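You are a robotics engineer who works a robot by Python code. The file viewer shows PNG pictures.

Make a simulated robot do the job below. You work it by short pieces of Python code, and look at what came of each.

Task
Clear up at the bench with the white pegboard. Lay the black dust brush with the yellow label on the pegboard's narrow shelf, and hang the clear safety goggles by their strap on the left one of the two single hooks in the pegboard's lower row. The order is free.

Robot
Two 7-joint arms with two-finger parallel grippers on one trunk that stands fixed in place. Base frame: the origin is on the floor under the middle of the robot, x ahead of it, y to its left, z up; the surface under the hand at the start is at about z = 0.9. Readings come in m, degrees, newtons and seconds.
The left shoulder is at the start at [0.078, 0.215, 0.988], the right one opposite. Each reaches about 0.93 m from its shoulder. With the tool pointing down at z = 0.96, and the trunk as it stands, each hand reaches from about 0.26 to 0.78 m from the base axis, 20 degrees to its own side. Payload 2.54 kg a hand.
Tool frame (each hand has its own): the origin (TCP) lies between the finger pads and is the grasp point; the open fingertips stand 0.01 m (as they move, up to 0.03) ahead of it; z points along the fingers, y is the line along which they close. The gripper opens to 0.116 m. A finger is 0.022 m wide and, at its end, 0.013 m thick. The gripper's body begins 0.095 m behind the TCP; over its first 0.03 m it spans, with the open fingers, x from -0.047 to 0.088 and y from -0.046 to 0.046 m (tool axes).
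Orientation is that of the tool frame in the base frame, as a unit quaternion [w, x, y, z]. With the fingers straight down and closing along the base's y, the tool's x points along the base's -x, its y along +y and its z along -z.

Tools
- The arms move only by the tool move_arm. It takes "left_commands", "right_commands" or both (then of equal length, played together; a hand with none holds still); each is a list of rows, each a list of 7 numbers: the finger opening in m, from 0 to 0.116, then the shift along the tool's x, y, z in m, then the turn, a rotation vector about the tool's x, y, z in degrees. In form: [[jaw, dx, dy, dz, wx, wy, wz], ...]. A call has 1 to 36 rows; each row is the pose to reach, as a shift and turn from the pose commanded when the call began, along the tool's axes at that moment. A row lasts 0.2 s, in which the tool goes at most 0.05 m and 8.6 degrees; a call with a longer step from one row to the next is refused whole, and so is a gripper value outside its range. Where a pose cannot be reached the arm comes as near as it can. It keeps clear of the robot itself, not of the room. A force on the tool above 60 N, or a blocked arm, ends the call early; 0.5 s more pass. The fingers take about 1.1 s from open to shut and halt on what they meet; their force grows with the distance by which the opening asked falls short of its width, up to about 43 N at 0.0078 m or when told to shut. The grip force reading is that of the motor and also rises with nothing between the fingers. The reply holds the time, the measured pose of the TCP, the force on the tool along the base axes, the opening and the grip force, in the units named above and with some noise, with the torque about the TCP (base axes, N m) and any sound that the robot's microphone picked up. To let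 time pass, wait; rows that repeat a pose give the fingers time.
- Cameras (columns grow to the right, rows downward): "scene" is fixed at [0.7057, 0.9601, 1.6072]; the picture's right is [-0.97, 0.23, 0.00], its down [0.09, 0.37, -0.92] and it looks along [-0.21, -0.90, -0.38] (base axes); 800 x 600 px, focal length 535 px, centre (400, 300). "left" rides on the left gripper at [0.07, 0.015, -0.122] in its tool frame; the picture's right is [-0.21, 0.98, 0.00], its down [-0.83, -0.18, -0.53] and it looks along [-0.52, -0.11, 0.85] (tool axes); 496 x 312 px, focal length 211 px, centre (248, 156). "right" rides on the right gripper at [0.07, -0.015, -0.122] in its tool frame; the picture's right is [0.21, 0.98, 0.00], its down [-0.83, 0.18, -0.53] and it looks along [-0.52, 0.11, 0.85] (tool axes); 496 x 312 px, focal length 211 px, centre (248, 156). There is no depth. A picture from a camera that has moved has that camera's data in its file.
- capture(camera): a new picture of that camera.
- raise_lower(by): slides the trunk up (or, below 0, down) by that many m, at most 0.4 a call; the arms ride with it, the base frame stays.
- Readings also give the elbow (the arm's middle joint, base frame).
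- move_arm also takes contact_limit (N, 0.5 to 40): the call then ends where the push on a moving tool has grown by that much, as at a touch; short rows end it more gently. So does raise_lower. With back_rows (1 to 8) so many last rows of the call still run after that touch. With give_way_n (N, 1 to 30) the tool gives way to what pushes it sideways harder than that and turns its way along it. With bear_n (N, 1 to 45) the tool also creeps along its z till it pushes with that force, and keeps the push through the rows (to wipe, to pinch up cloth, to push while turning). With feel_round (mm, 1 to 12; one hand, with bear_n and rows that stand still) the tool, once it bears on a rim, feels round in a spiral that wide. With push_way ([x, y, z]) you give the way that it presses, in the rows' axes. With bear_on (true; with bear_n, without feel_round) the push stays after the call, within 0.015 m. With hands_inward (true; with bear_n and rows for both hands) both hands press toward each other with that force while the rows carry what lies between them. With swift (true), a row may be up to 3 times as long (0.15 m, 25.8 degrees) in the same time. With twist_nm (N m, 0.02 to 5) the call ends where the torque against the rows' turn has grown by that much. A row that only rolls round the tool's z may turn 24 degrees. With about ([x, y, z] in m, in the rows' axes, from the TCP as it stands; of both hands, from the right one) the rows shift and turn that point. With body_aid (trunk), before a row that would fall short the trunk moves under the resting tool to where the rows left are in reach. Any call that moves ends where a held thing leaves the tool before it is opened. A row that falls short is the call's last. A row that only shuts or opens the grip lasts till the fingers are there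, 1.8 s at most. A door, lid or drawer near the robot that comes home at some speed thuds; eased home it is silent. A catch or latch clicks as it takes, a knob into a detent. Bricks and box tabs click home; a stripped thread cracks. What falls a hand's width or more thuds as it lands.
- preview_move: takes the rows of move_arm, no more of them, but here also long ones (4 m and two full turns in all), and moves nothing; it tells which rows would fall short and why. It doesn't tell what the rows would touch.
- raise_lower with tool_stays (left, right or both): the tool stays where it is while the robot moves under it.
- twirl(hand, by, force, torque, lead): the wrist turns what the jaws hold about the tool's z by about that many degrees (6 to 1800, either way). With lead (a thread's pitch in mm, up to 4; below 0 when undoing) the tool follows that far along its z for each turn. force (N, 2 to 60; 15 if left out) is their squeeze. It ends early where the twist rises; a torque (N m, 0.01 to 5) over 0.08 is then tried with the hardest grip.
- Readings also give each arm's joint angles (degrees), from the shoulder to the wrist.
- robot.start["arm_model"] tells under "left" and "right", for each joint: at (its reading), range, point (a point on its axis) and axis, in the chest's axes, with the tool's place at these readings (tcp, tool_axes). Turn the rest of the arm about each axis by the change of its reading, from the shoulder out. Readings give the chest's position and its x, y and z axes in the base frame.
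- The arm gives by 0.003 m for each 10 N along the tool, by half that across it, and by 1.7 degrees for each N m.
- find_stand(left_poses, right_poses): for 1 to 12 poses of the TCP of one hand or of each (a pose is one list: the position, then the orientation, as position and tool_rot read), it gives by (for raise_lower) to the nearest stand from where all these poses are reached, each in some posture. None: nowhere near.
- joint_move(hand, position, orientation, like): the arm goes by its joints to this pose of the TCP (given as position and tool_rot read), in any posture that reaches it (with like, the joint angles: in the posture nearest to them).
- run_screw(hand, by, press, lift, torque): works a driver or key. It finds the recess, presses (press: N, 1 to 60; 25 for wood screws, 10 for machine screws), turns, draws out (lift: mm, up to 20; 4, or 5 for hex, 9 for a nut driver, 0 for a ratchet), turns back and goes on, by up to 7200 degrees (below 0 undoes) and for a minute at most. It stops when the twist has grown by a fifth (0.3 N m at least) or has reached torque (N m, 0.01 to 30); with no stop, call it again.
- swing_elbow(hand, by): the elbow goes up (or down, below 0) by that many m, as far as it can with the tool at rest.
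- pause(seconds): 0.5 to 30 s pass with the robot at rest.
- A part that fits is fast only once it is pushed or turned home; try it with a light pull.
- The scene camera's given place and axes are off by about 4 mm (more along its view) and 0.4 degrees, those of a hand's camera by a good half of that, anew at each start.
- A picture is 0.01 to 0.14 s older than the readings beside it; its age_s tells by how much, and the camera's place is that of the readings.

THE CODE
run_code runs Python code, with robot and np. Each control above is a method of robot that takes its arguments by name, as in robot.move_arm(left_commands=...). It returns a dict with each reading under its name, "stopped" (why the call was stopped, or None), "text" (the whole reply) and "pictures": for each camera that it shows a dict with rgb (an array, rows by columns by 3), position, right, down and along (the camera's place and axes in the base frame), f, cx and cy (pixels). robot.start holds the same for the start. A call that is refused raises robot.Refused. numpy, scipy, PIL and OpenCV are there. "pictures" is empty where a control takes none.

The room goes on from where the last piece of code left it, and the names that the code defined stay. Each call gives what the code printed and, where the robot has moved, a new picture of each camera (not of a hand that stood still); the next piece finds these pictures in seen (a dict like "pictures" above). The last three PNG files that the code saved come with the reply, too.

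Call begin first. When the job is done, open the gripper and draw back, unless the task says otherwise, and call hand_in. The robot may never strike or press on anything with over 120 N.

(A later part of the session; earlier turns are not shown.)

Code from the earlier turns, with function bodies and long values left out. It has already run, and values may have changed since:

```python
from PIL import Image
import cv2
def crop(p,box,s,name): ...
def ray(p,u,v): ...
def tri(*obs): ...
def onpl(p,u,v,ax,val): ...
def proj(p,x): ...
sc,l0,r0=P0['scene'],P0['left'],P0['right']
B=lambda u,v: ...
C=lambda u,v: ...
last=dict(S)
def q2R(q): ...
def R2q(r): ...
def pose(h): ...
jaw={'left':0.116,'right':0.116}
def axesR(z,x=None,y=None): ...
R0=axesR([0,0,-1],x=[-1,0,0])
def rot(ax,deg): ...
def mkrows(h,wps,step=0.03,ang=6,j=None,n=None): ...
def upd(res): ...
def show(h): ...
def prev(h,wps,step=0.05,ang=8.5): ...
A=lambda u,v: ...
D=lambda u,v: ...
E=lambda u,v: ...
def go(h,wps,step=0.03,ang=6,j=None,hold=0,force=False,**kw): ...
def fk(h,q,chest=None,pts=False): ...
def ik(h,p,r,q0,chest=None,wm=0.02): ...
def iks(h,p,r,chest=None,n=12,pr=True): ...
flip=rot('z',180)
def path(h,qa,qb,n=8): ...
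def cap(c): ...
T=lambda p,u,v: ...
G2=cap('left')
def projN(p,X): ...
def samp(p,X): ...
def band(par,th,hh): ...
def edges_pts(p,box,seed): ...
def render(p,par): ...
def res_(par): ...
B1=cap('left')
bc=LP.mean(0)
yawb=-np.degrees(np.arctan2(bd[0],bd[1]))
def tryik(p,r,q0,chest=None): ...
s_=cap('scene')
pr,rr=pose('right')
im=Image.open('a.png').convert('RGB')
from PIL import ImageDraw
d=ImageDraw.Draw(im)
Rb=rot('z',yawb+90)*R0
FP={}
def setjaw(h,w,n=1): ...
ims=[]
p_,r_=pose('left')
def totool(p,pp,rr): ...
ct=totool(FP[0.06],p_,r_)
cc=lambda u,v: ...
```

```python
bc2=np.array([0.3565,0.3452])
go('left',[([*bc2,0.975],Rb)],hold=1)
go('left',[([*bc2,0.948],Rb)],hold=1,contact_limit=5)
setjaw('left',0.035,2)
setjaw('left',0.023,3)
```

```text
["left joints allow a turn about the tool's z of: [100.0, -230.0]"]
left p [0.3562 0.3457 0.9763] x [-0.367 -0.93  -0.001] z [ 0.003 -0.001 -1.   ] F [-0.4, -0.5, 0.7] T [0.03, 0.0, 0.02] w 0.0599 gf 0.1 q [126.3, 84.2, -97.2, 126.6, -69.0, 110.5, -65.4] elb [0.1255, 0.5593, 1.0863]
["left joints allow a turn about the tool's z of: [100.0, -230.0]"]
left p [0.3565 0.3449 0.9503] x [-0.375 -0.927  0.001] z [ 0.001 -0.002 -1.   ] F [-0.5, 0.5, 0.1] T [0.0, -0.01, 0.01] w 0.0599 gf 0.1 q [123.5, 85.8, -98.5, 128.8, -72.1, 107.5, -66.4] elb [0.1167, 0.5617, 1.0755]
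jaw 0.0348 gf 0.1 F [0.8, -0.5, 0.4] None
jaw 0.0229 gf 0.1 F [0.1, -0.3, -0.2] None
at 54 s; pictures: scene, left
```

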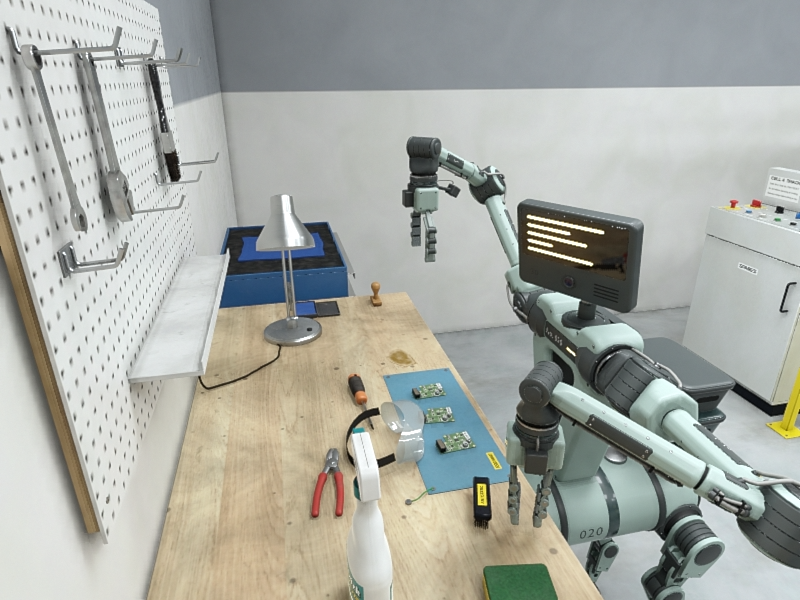

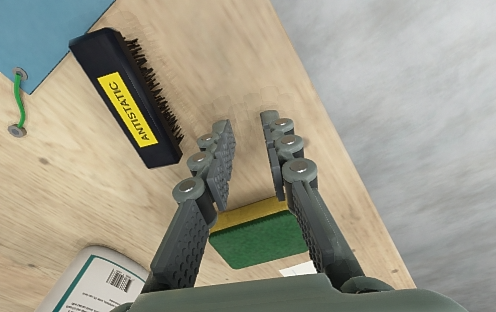

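```python
Bm=seen['left'];sm=seen['scene']
crop(Bm,(0,0,496,312),3,'a.png')
setjaw('left',0.06,2)
go('left',[([*bc2,1.02],Rb),([0.41,0.30,1.02],Rb)],hold=3)
B3=cap('left');crop(B3,(0,0,496,312),3,'b.png')
s2=cap('scene')
d=np.abs(cv2.GaussianBlur(s2['rgb'],(3,3),0).astype(int)-cv2.GaussianBlur(sc['rgb'],(3,3),0).astype(int)).max(2)
Image.fromarray(np.clip(d*3,0,255).astype(np.uint8)).save('c.png')
```

```text
jaw 0.06 gf 0.1 F [-0.1, -0.6, -0.1] None
["left joints allow a turn about the tool's z of: [110.0, -240.0]"]
left p [0.4095 0.3009 1.0165] x [-0.367 -0.93   0.001] z [-0.006  0.001 -1.   ] F [0.1, 0.0, -0.4] T [-0.03, 0.04, 0.01] w 0.06 gf 0.1 q [126.0, 69.4, -96.2, 116.6, -65.5, 108.8, -60.9] elb [0.1966, 0.5371, 1.1359]
at 57 s; pictures: scene, left, a.png, b.png, c.png
```

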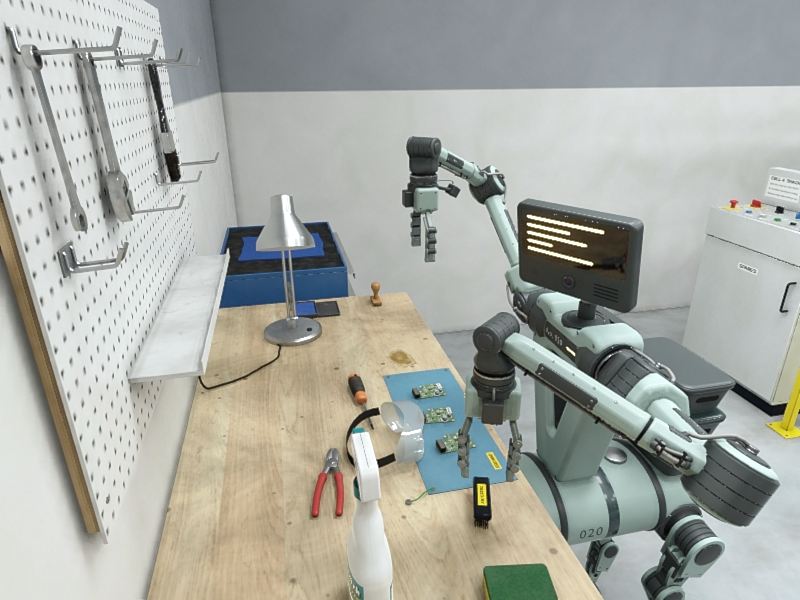

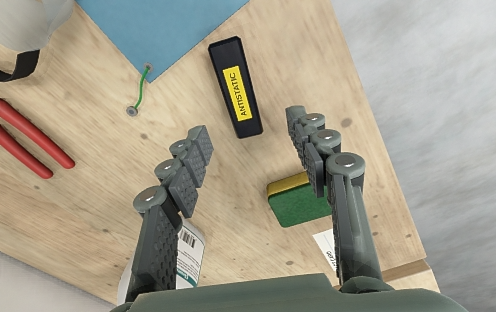

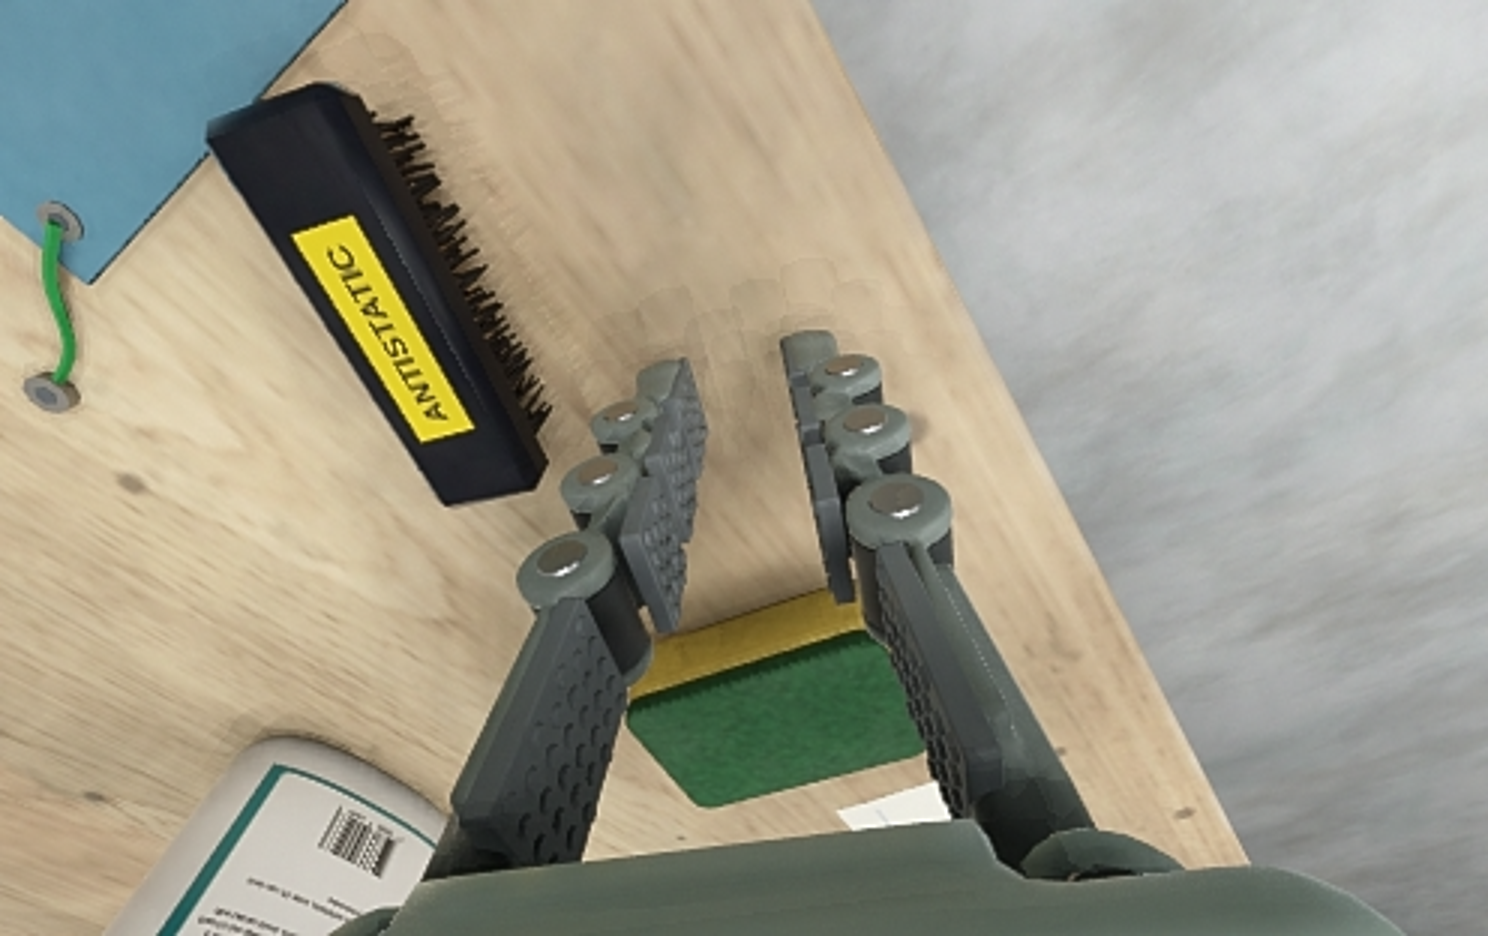

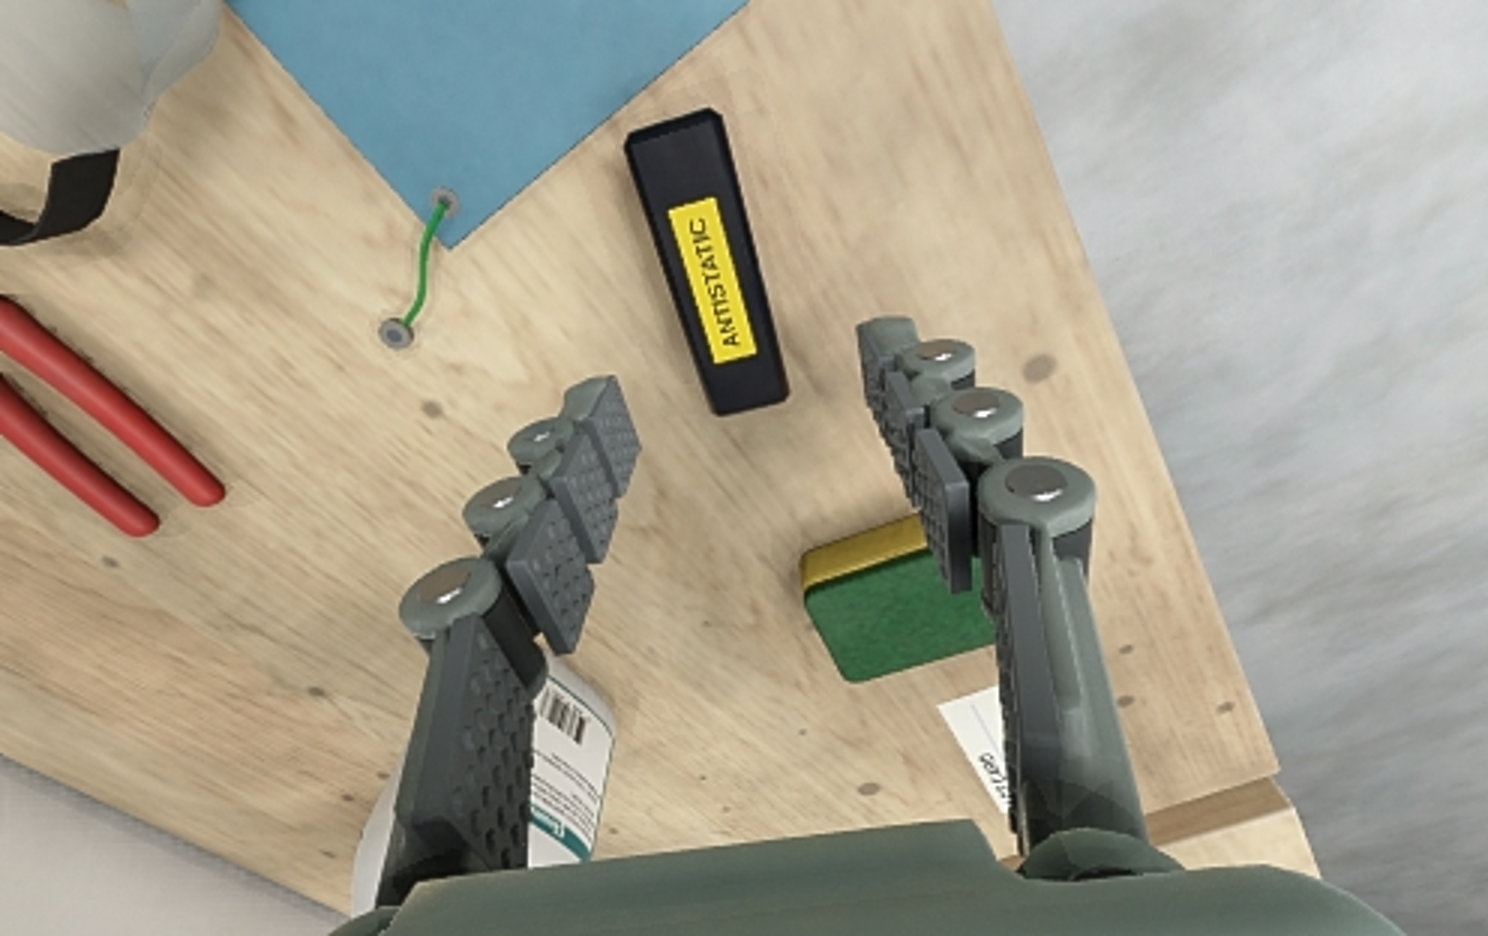

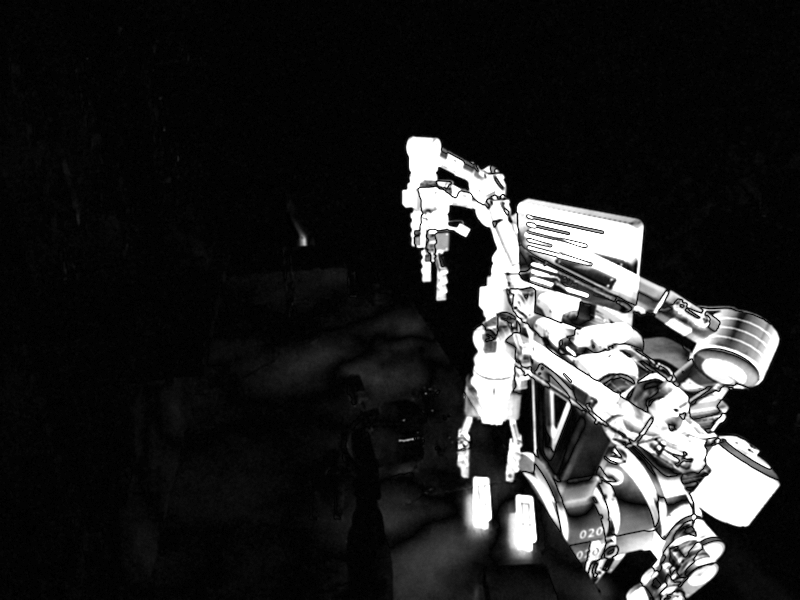

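```python
def label(p,z=0.9374,near=None):
    im=cv2.resize(np.asarray(p['rgb']),None,fx=3,fy=3,interpolation=cv2.INTER_CUBIC)
    hsv=cv2.cvtColor(im,cv2.COLOR_RGB2HSV)
    m=((hsv[...,0]>22)&(hsv[...,0]<35)&(hsv[...,1]>150)&(hsv[...,2]>150)).astype(np.uint8)
    out=[]
    for c in cv2.findContours(m,cv2.RETR_EXTERNAL,cv2.CHAIN_APPROX_NONE)[0]:
        if cv2.contourArea(c)<500: continue
        Q=np.array([onpl(p,(u+.5)/3,(v+.5)/3,2,z)[:2] for u,v in c[:,0]])
        (cx,cy),(w,h),a=cv2.minAreaRect((Q*1000).astype(np.float32))
        if w<h: w,h,a=h,w,a+90
        out.append((np.array([cx,cy])/1000,round(w,1),round(h,1),round(a%180,1)))
    return out
lab=[tri(T(Bm,*a),T(B3,*b)) for a,b in [((291,235),(668,210)),((353,214),(716,197)),((421,442),(716,364)),((474,428),(756,353))]]
print(lab);LP=np.array([l[0] for l in lab]);print(LP.mean(0))
print(label(B3),label(Bm))
lb=[l for l in label(B3) if 40<l[1]<60 and l[2]<20][0]
bc2=lb[0];Rb=rot('z',lb[3])*R0
go('left',[([*bc2,0.99],Rb)],hold=2)
print(label(cap('left')))
go('left',[([*bc2,0.948],Rb)],hold=2,contact_limit=5)
print(label(cap('left')))
```

```text
[(array([0.4096, 0.259 , 0.9372]), [0.0004, 0.0004]), (array([0.3954, 0.2639, 0.938 ]), [0.0002, 0.0002]), (array([0.4259, 0.3068, 0.9379]), [0.0, 0.0]), (array([0.4126, 0.3114, 0.9374]), [0.0001, 0.0001])]
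[0.4109 0.2853 0.9376]
[(array([0.4109, 0.2851]), 50.7, 14.6, 70.9)] [(array([0.4113, 0.2855]), 50.5, 14.5, 70.9)]
["left joints allow a turn about the tool's z of: [110.0, -230.0]"]
left p [0.4115 0.2846 0.9908] x [-0.328 -0.945 -0.003] z [ 0.003  0.002 -1.   ] F [-0.4, -0.1, 0.6] T [-0.03, -0.01, 0.01] w 0.06 gf 0.1 q [123.4, 68.9, -97.1, 119.8, -67.4, 104.8, -56.1] elb [0.1988, 0.5352, 1.1312]
[(array([0.4117, 0.2859]), 50.2, 14.4, 70.9)]
["left joints allow a turn about the tool's z of: [110.0, -230.0]"]
left p [0.4126 0.2849 0.9479] x [-0.328 -0.945 -0.   ] z [ 0.003 -0.    -1.   ] F [0.5, -0.3, -0.1] T [-0.04, 0.0, 0.02] w 0.06 gf 0.0 q [121.2, 70.7, -101.2, 122.8, -71.6, 99.8, -56.5] elb [0.1929, 0.5385, 1.1176]
[(array([0.411 , 0.2848]), 50.1, 14.3, 71.1)]
at 60 s; pictures: scene, left
```

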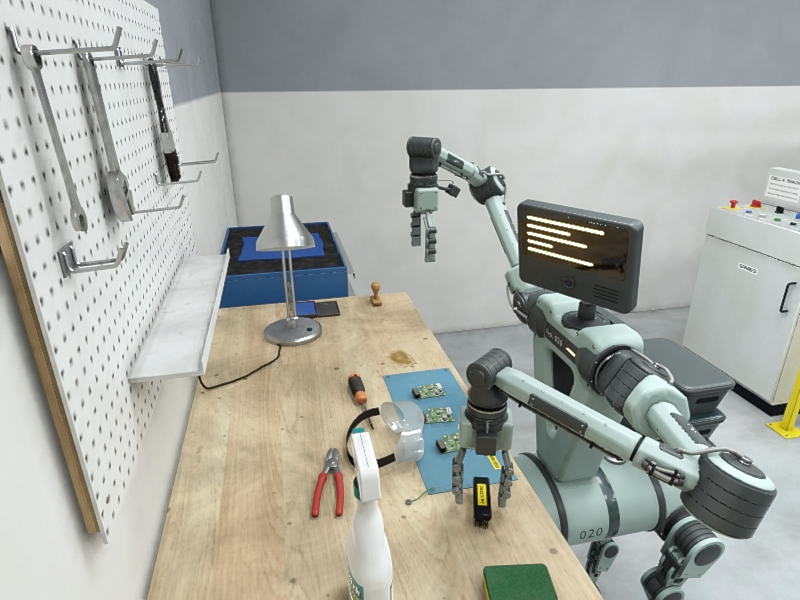

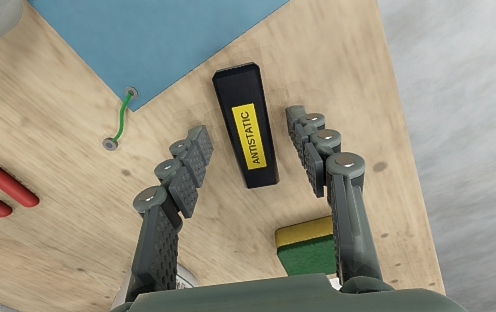

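```python
setjaw('left',0.035,2)
setjaw('left',0.022,3)
print(label(cap('left')))
zg=pose('left')[0][2]
if last['left_grasp_force']>8:
    go('left',[([*bc2,0.99],Rb)],step=0.015,hold=2)
    print(label(cap('left'),0.9374+pose('left')[0][2]-zg))
```

```text
jaw 0.0347 gf 0.3 F [0.2, 0.0, 0.4] None
jaw 0.0296 gf 33.2 F [0.5, 1.1, 0.3] None
[(array([0.3768, 0.4099]), 14.5, 12.8, 92.2), (array([0.4125, 0.2854]), 50.0, 14.3, 71.2)]
["left joints allow a turn about the tool's z of: [110.0, -230.0]"]
left p [0.4093 0.2854 0.9898] x [-0.327 -0.945 -0.003] z [-0.003  0.005 -1.   ] F [-0.7, 0.6, -1.5] T [0.03, -0.01, 0.01] w 0.0296 gf 33.0 q [124.0, 68.8, -97.7, 119.8, -67.1, 105.0, -56.0] elb [0.1988, 0.5322, 1.1281]
[(array([0.4095, 0.2845]), 50.2, 14.2, 71.1)]
at 64 s; pictures: scene, left
```

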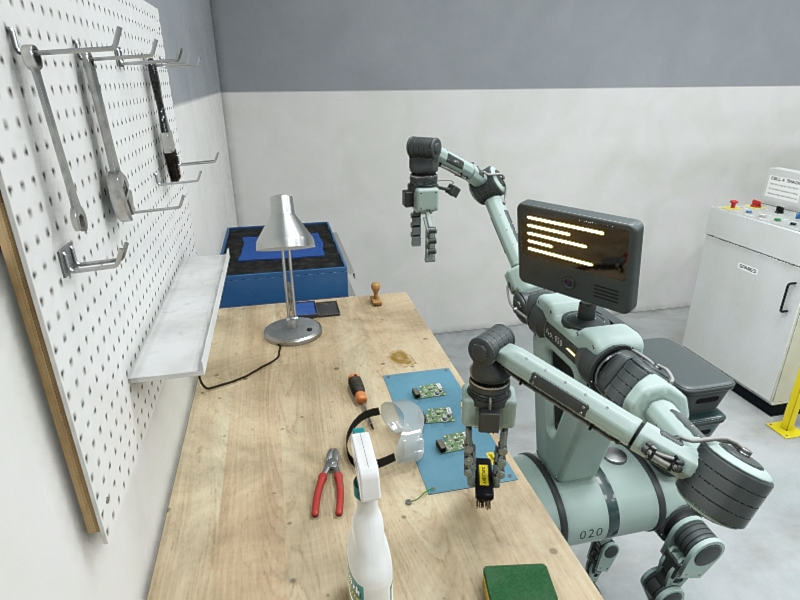

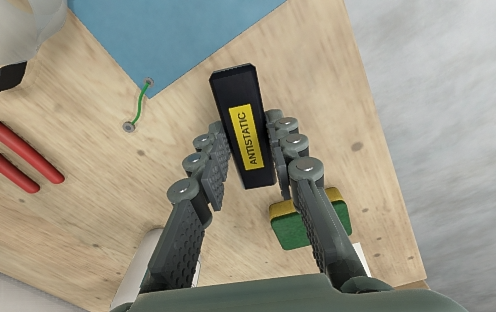

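```python
spot=np.array([0.57,0.28]);Rs=rot('z',75)*R0
go('left',[([*spot,0.99],Rs),([*spot,0.957],Rs)],step=0.02,hold=2)
go('left',[([*spot,0.946],Rs)],step=0.003,contact_limit=3)
```

```text
["left joints allow a turn about the tool's z of: [100.0, -240.0]"]
left p [0.5713 0.2792 0.9571] x [-0.261 -0.965  0.002] z [ 0.005 -0.004 -1.   ] F [0.6, 0.5, -0.5] T [-0.01, -0.04, 0.04] w 0.0296 gf 32.7 q [114.1, 50.9, -102.0, 90.0, -74.9, 96.6, -66.6] elb [0.2964, 0.4732, 1.1463]
STOPPED stopped in row 4 (left hand): the force on the tool changed by as much as was asked; the commanded pose now lies on the row's line, as far along as the tool got
["left joints allow a turn about the tool's z of: [100.0, -240.0]", "stopped in row 4 (left hand): the force on the tool changed by as much as was asked; the commanded pose now lies on the row's line, as far along as the tool got"]
left p [0.5692 0.2803 0.9481] x [-0.258 -0.966  0.004] z [-0.006 -0.002 -1.   ] F [-0.3, -0.1, 0.7] T [-0.03, 0.01, -0.01] w 0.0296 gf 33.4 q [113.3, 51.3, -102.1, 90.7, -75.3, 96.2, -66.4] elb [0.2955, 0.4784, 1.1408]
at 68 s; pictures: scene, left
```

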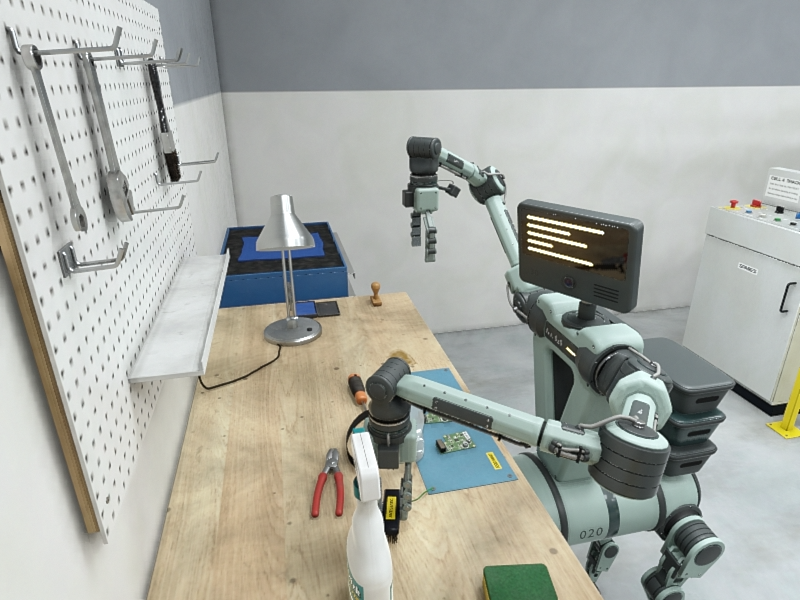

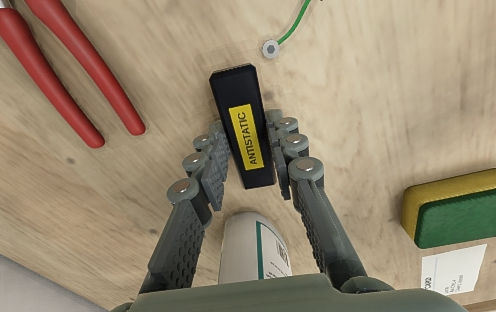

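```python
setjaw('left',0.05,3)
go('left',[([*spot,1.0],Rs)],step=0.02,hold=2)
lb=[l for l in label(cap('left')) if 40<l[1]<60 and l[2]<20][0];print(lb)
bc3=np.array([*lb[0],0.931]);yw=lb[3]-90
def Rup(yw,pit): return rot('z',yw)*rot('y',-pit)*R0*flip
Rg=Rup(yw,68);zt=Rg.apply([0,0,1])
pg=bc3-0.010*zt
pre=pg-0.05*zt+[0,0,0.035]
wps=[([0.53,0.27,1.01],rot('z',120)*R0),([0.53,0.27,1.01],Rup(yw,0)),(pre+[0,0,0.01],Rup(yw,40)),(pre,Rg)]
prev('left',wps+[(pg-0.04*zt,Rg),(pg,Rg)])
```

```text
jaw 0.0503 gf 0.4 F [-1.1, 0.1, 1.0] None
["left joints allow a turn about the tool's z of: [100.0, -250.0]"]
left p [0.5708 0.2789 1.0009] x [-0.258 -0.966 -0.006] z [ 0.006  0.005 -1.   ] F [0.4, 0.2, -0.7] T [0.01, -0.02, 0.02] w 0.0503 gf 0.0 q [116.9, 49.3, -99.5, 87.1, -73.5, 101.6, -67.0] elb [0.297, 0.4722, 1.1616]
(array([0.5687, 0.28  ]), 50.4, 14.6, 74.6)
23 every row is in reach
at 70 s; pictures: scene, left
```

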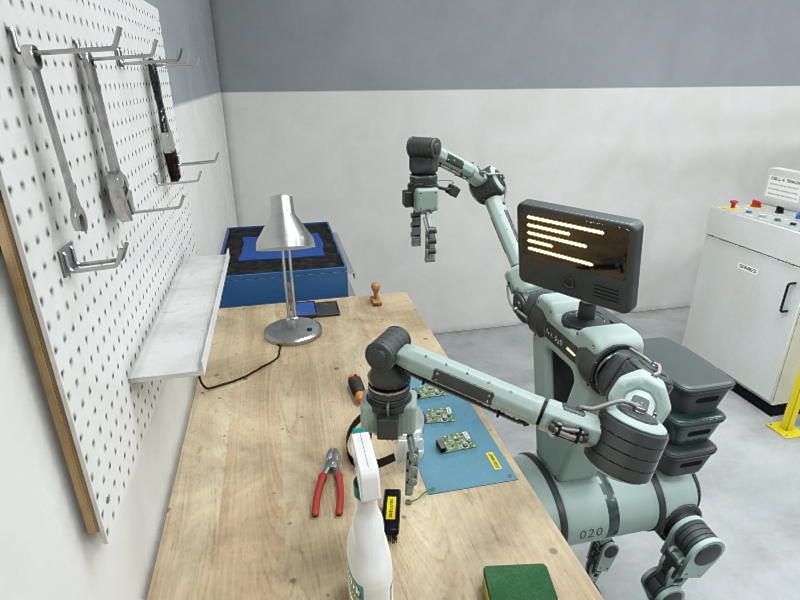

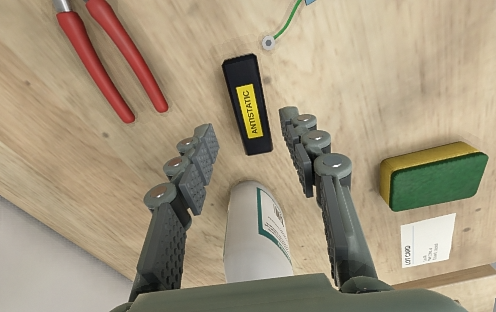

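```python
go('left',wps[:2],hold=1)
go('left',wps[2:3],hold=1,j=0.116)
go('left',[(pre+[0,0,0.01],Rg)],hold=2)
print(label(cap('left')))
```

```text
["left joints allow a turn about the tool's z of: [200.0, -150.0]"]
left p [0.5287 0.2706 1.011 ] x [ 0.964 -0.267 -0.002] z [-0.002 -0.002 -1.   ] F [0.7, -0.4, -0.8] T [0.0, 0.0, -0.02] w 0.0503 gf 0.2 q [125.6, 52.2, -107.2, 95.4, -67.5, 99.5, 26.4] elb [0.268, 0.48, 1.1832]
["left joints allow a turn about the tool's z of: [200.0, -140.0]"]
left p [0.5157 0.2944 0.9972] x [ 0.739 -0.203  0.642] z [ 0.62  -0.167 -0.767] F [0.1, -0.6, -0.9] T [0.0, -0.06, 0.01] w 0.1159 gf 0.0 q [125.4, 82.9, -102.9, 128.0, -93.6, 70.4, 32.4] elb [0.1321, 0.5615, 1.0857]
["left joints allow a turn about the tool's z of: [220.0, -130.0]"]
left p [0.5143 0.2949 0.9992] x [ 0.361 -0.099  0.927] z [ 0.894 -0.246 -0.374] F [-0.4, 0.7, 0.0] T [-0.01, 0.0, 0.0] w 0.1159 gf 0.1 q [119.3, 100.1, -108.3, 140.9, -123.3, 41.7, 41.4] elb [0.0461, 0.5624, 1.0224]
[(array([0.5707, 0.2804]), 50.9, 14.8, 75.1)]
at 77 s; pictures: scene, left
```

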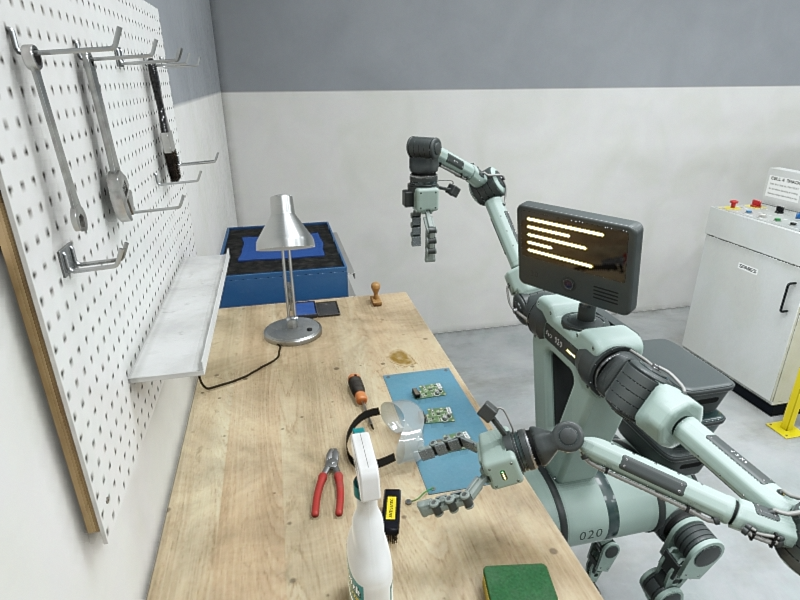

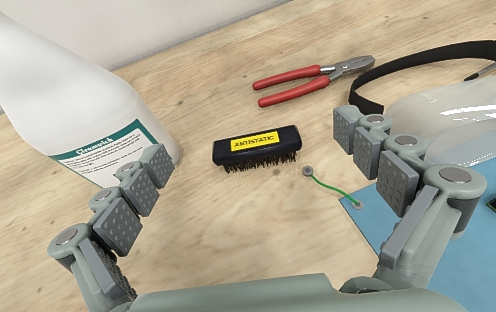

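```python
go('left',[(pg-0.04*zt+[0,0,0.004],Rg)],step=0.015,hold=1)
go('left',[(pg,Rg)],step=0.006,hold=2,contact_limit=4)
p=cap('left');print(label(p),pg);crop(p,(0,0,496,312),3,'a.png')
```

```text
["left joints allow a turn about the tool's z of: [230.0, -130.0]"]
left p [0.5253 0.2939 0.9532] x [ 0.365 -0.1    0.926] z [ 0.892 -0.249 -0.378] F [0.0, -0.5, 0.2] T [0.02, -0.04, 0.0] w 0.1159 gf 0.2 q [114.7, 98.8, -114.7, 140.0, -137.3, 35.7, 49.5] elb [0.051, 0.5616, 1.0256]
["left joints allow a turn about the tool's z of: [230.0, -110.0]"]
left p [0.5586 0.2807 0.9351] x [ 0.356 -0.096  0.93 ] z [ 0.896 -0.247 -0.368] F [0.3, 0.3, 0.9] T [-0.01, 0.0, -0.01] w 0.1159 gf 0.1 q [112.7, 90.6, -118.2, 135.3, -149.6, 33.7, 62.2] elb [0.0927, 0.5675, 1.0473]
[(array([0.5706, 0.2822]), 51.0, 14.8, 75.0)] [0.5597 0.2825 0.9347]
at 81 s; pictures: scene, left, a.png
```

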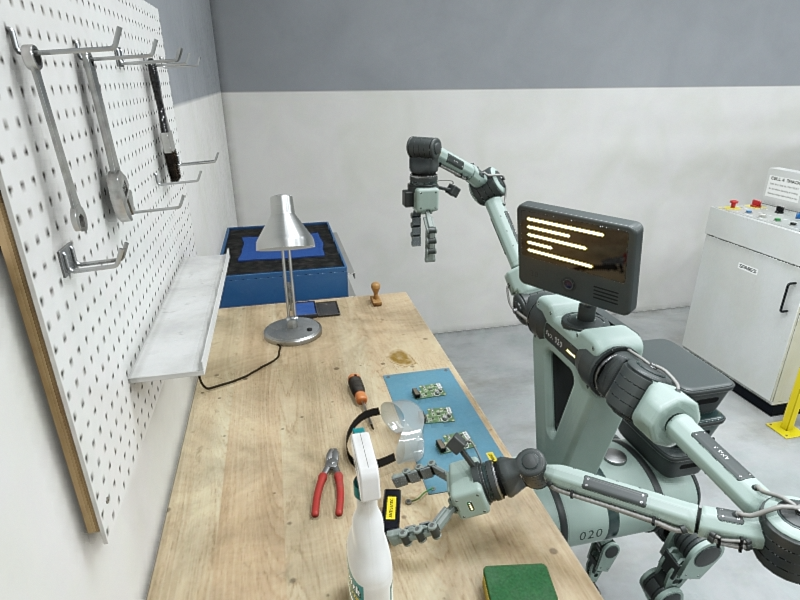

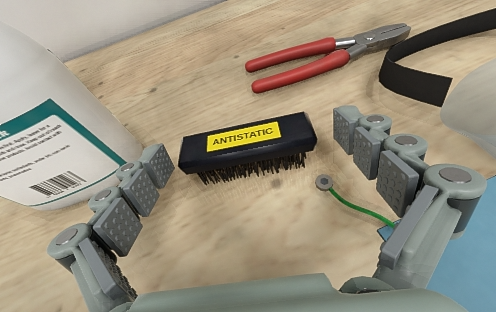

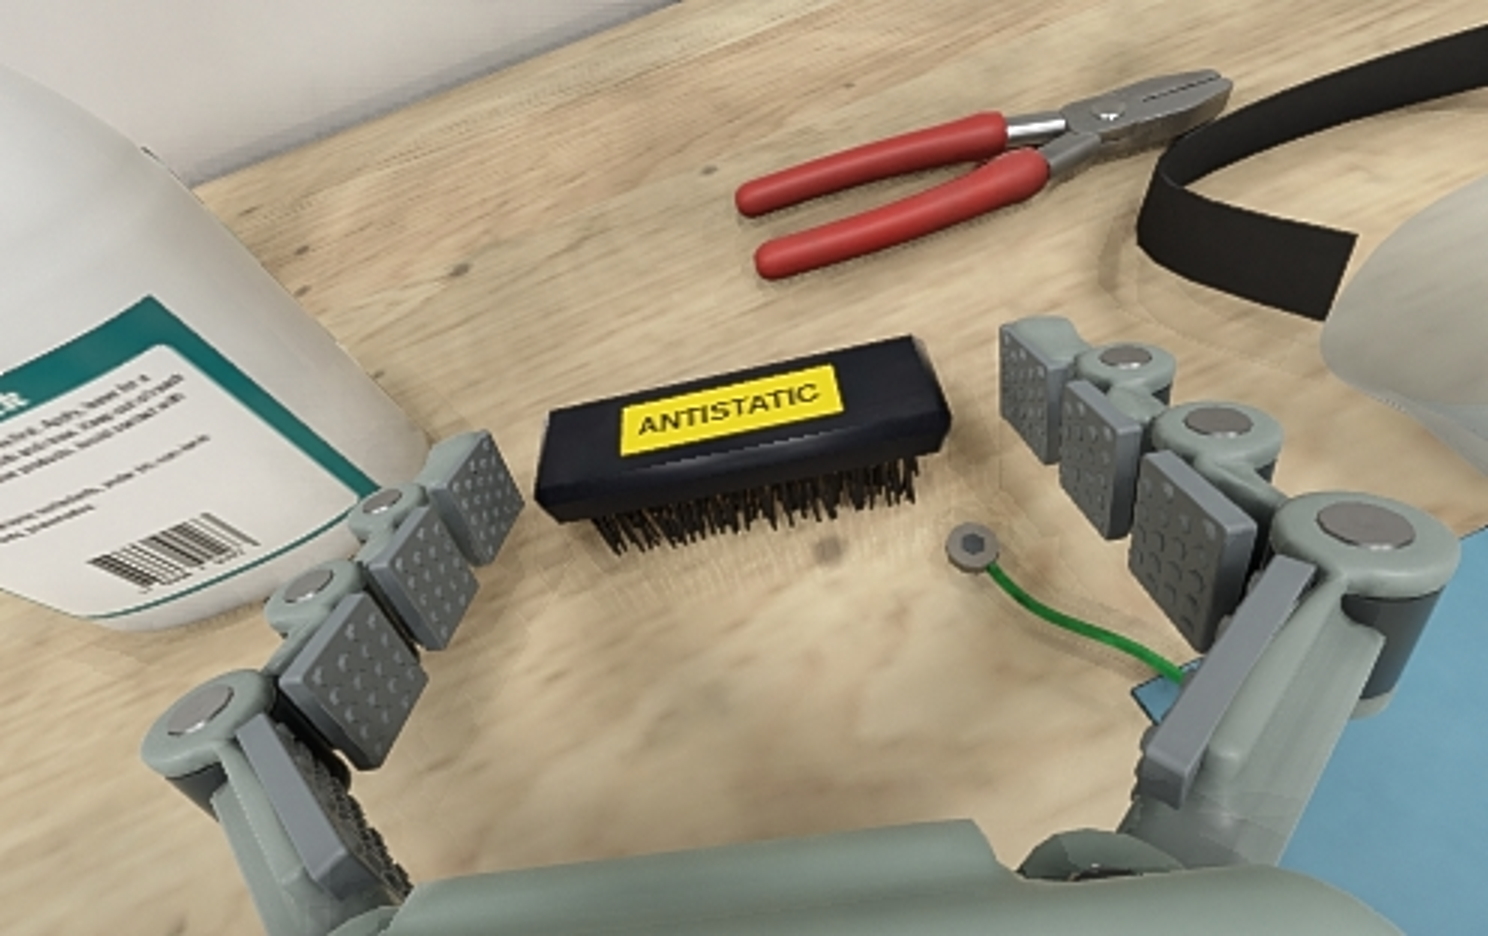

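```python
Bs=seen['left']
pg2=pg+np.array([0.005,-0.0005,-0.001])
go('left',[(pg2,Rg)],step=0.003,hold=1)
setjaw('left',0.102,2)
setjaw('left',0.089,3)
pgr,Rgr=pose('left')
p=cap('left');lb=label(p);print(lb);crop(p,(0,0,496,312),3,'a.png')
if last['left_grasp_force']>8:
    go('left',[(pgr+[0,0,0.04],Rg)],step=0.012,hold=2)
    print(label(cap('left'),0.9374+pose('left')[0][2]-pgr[2]))
```

```text
["left joints allow a turn about the tool's z of: [230.0, -110.0]"]
left p [0.5671 0.2835 0.9341] x [ 0.363 -0.099  0.926] z [ 0.892 -0.25  -0.377] F [0.0, -0.1, -0.4] T [-0.02, -0.03, 0.04] w 0.1159 gf 0.0 q [112.5, 89.6, -118.0, 134.0, -148.3, 33.3, 61.4] elb [0.0997, 0.5627, 1.0473]
jaw 0.1014 gf 0.0 F [-0.7, -0.9, -0.2] None
jaw 0.095 gf 25.2 F [-0.2, -0.7, 0.1] None
[(array([0.5722, 0.2822]), 50.9, 14.8, 75.5)]
["left joints allow a turn about the tool's z of: [220.0, -120.0]"]
left p [0.5642 0.2825 0.976 ] x [ 0.363 -0.099  0.926] z [ 0.892 -0.25  -0.377] F [0.1, 0.4, 0.1] T [0.02, 0.01, 0.0] w 0.095 gf 25.4 q [115.6, 89.8, -112.6, 134.3, -135.9, 37.2, 53.3] elb [0.0976, 0.5639, 1.0529]
[(array([0.5689, 0.2821]), 49.6, 14.4, 75.5)]
at 86 s; pictures: scene, left, a.png
```

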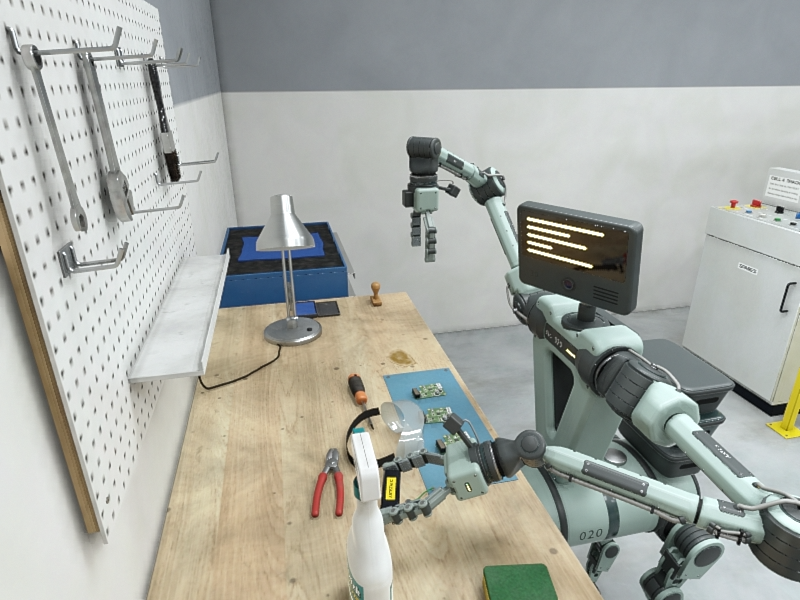

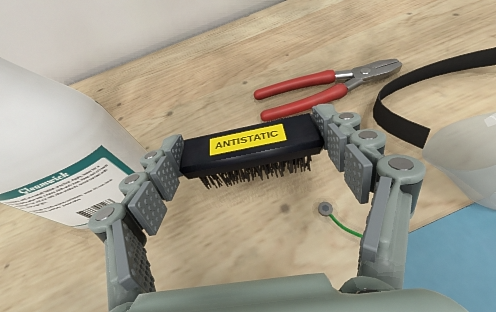

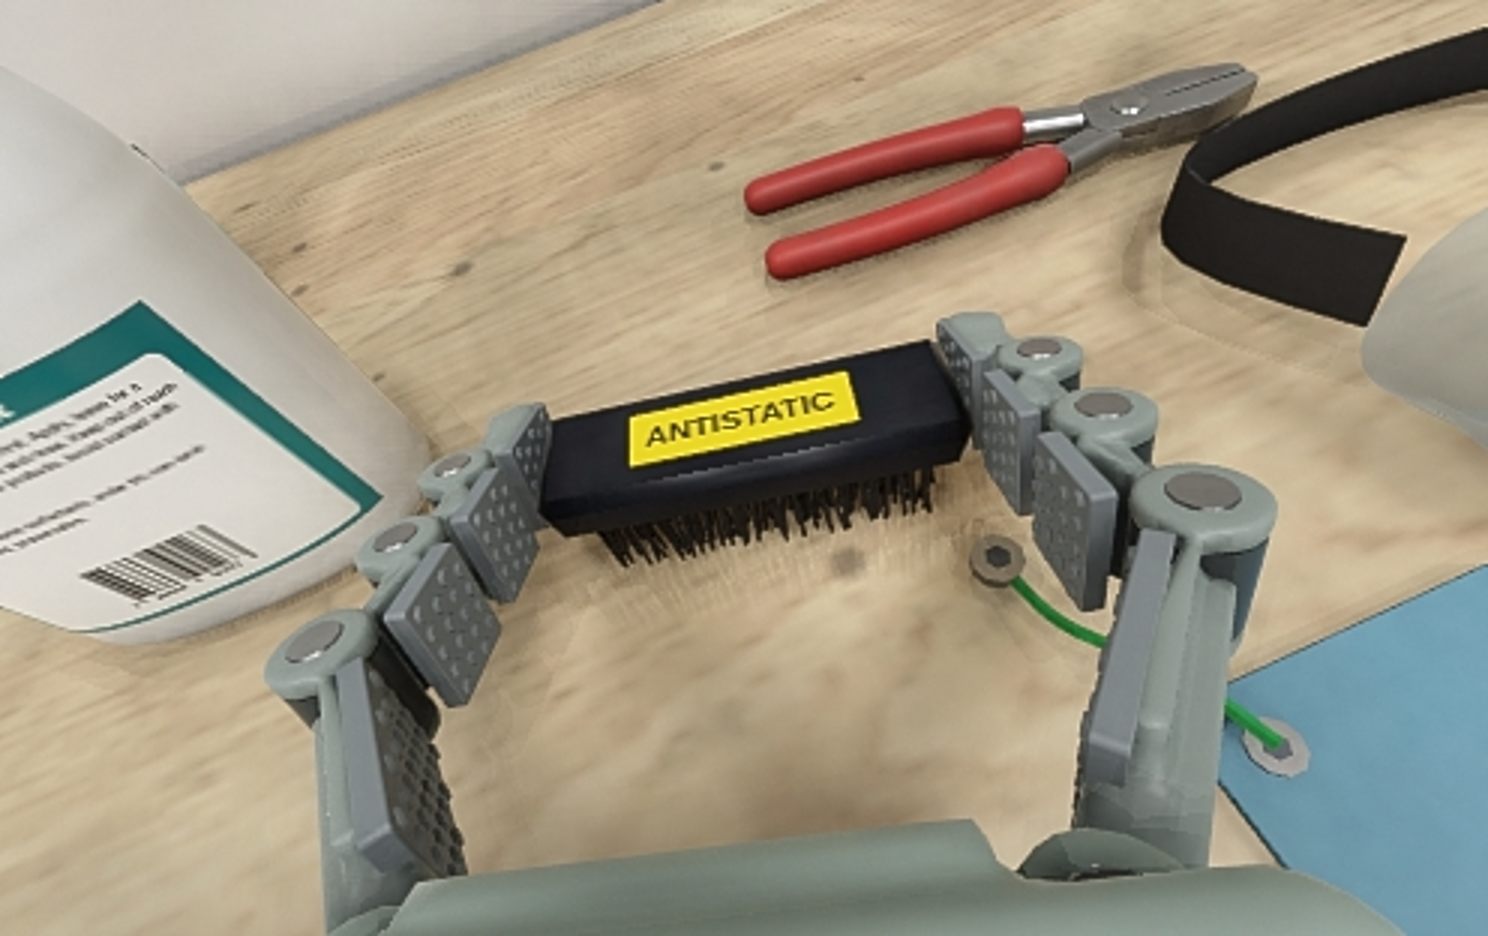

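```python
Rp=Rup(-15,68)
prev('left',[([0.555,0.25,1.04],Rg),([0.58,0.17,1.12],Rg),([0.70,0.02,1.31],Rp),([0.868,-0.04,1.305],Rp),([0.868,-0.04,1.258],Rp)])
go('left',[([0.555,0.25,1.04],Rg),([0.58,0.17,1.12],Rg),([0.70,0.02,1.31],Rp),([0.77,-0.015,1.305],Rp)],step=0.02,hold=2)
crop(cap('left'),(0,0,496,312),3,'a.png')
```

```text
16 left hand would fall short: row 15 (row 15: the arm is stretched; short by 0.014 m and 0.0 degrees; another posture of the arm reaches the last pose; with body_aid the robot looks for a place from which the rows are in reach)
["left joints allow a turn about the tool's z of: [210.0, -130.0]"]
left p [ 0.772  -0.015   1.3035] x [ 0.353 -0.098  0.93 ] z [ 0.902 -0.23  -0.366] F [-0.2, 0.3, -1.1] T [0.02, 0.01, -0.02] w 0.095 gf 25.4 q [128.3, 13.2, -95.9, 60.8, -100.9, 55.3, 43.0] elb [0.3507, 0.2765, 1.2627]
at 92 s; pictures: scene, left, a.png
```

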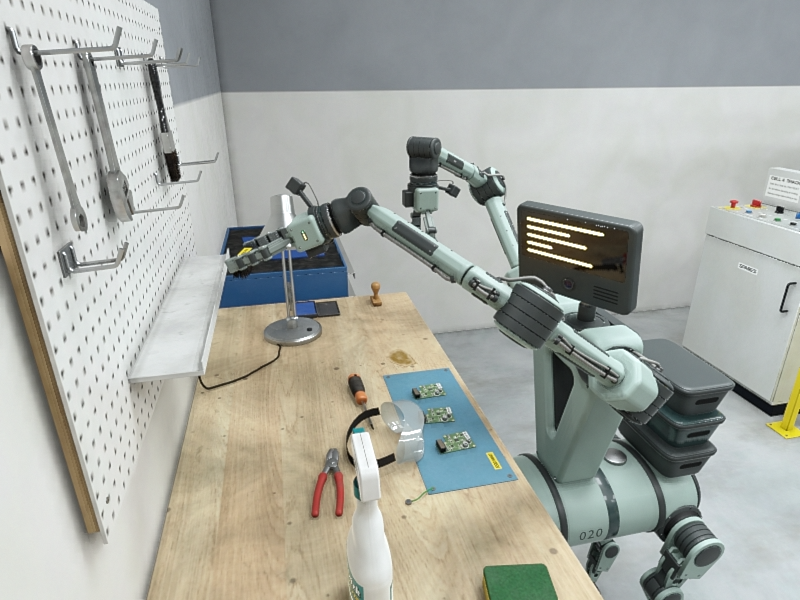

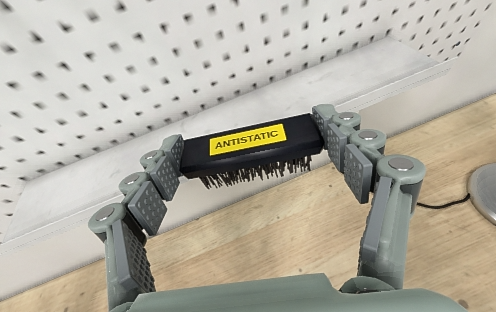

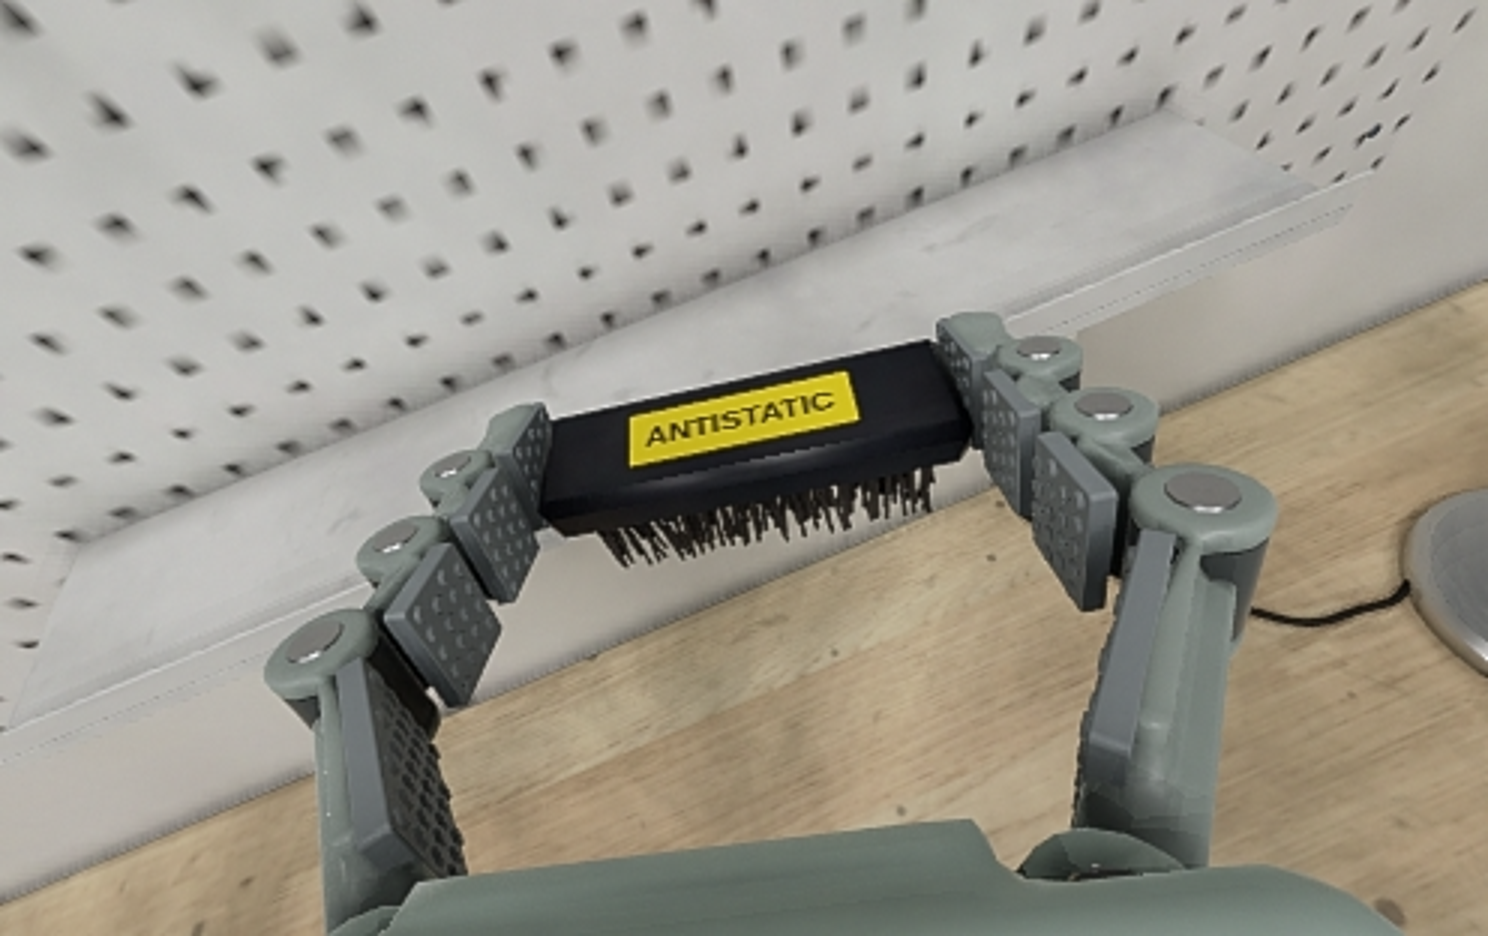

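```python
p=seen['left']
print('back',[onpl(p,u/3,v/3,2,1.226) for u,v in [(82,545),(1165,110),(640,315)]],'lip',[onpl(p,u/3,v/3,2,1.242) for u,v in [(1375,172),(1100,280),(200,655)]])
w1=[([0.80,-0.02,1.295],Rup(-15,75)),([0.866,-0.035,1.294],Rup(-15,75)),([0.866,-0.035,1.27],Rup(-15,69))]
prev('left',w1+[([0.866,-0.035,1.255],Rup(-15,68.3))],step=0.015,ang=3)
```

```text
back [array([0.9288, 0.2727, 1.226 ]), array([ 0.9298, -0.2745,  1.226 ]), array([ 0.9334, -0.001 ,  1.226 ])] lip [array([ 0.8288, -0.2733,  1.242 ]), array([ 0.8309, -0.1626,  1.242 ]), array([0.828 , 0.1806, 1.242 ])]
13 every row is in reach
at 92 s; pictures: scene
```

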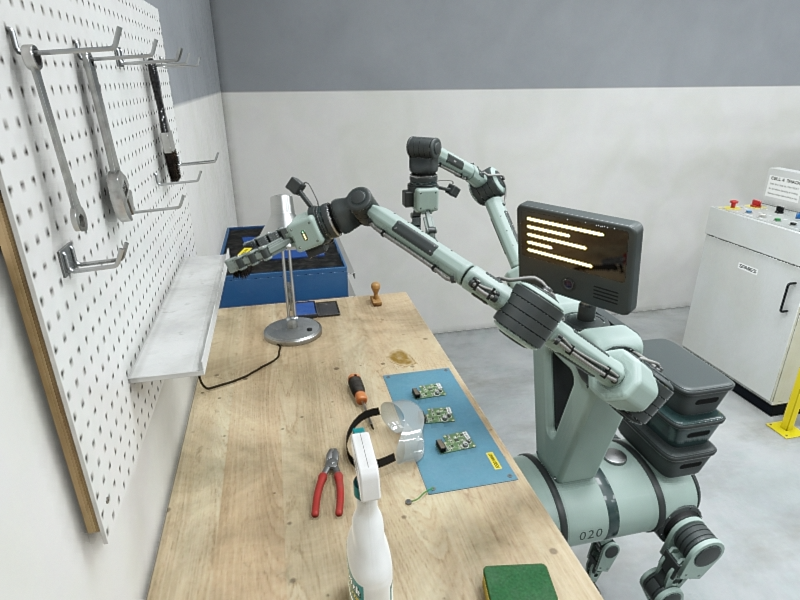

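```python
go('left',w1[:2],step=0.012,ang=3,hold=1)
go('left',[([0.866,-0.035,1.273],Rup(-15,69))],step=0.006,ang=1.5,hold=2)
go('left',[([0.866,-0.035,1.255],Rup(-15,68.3))],step=0.002,contact_limit=3)
r=upd(robot.pause(seconds=0.6));show('left')
crop(cap('left'),(0,0,496,312),3,'a.png');crop(cap('scene'),(130,170,330,390),4,'b.png')
```

```text
["left joints allow a turn about the tool's z of: [200.0, -140.0]"]
left p [ 0.8654 -0.0351  1.2913] x [ 0.257 -0.069  0.964] z [ 0.931 -0.249 -0.266] F [-0.7, 0.3, 0.0] T [-0.01, 0.03, 0.0] w 0.095 gf 25.5 q [119.2, -0.8, -93.5, 32.2, -100.7, 43.0, 28.9] elb [0.3853, 0.1922, 1.2195]
["left joints allow a turn about the tool's z of: [190.0, -150.0]"]
left p [ 0.8652 -0.0351  1.2742] x [ 0.347 -0.09   0.933] z [ 0.901 -0.244 -0.359] F [0.0, 0.8, -0.9] T [-0.04, 0.02, 0.01] w 0.095 gf 25.0 q [118.5, -3.6, -91.1, 26.0, -96.2, 48.1, 21.9] elb [0.3841, 0.173, 1.2134]
STOPPED stopped in row 9 (left hand): the force on the tool changed by as much as was asked; the commanded pose now lies on the row's line, as far along as the tool got
["left joints allow a turn about the tool's z of: [190.0, -150.0]", "stopped in row 9 (left hand): the force on the tool changed by as much as was asked; the commanded pose now lies on the row's line, as far along as the tool got"]
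left p [ 0.866  -0.0335  1.2615] x [ 0.352 -0.092  0.931] z [ 0.899 -0.245 -0.364] F [-0.3, 0.3, 0.7] T [0.04, 0.02, -0.02] w 0.095 gf 25.0 q [117.8, -2.3, -92.0, 28.8, -97.2, 47.7, 24.0] elb [0.3854, 0.1802, 1.2105]
left p [ 0.8661 -0.0334  1.2615] x [ 0.352 -0.092  0.931] z [ 0.899 -0.245 -0.364] F [0.2, -0.4, 0.5] T [-0.01, 0.0, 0.04] w 0.095 gf 25.4 q [117.8, -2.3, -92.0, 28.8, -97.2, 47.7, 23.9] elb [0.3854, 0.1802, 1.2105]
at 99 s; pictures: scene, left, a.png, b.png
```

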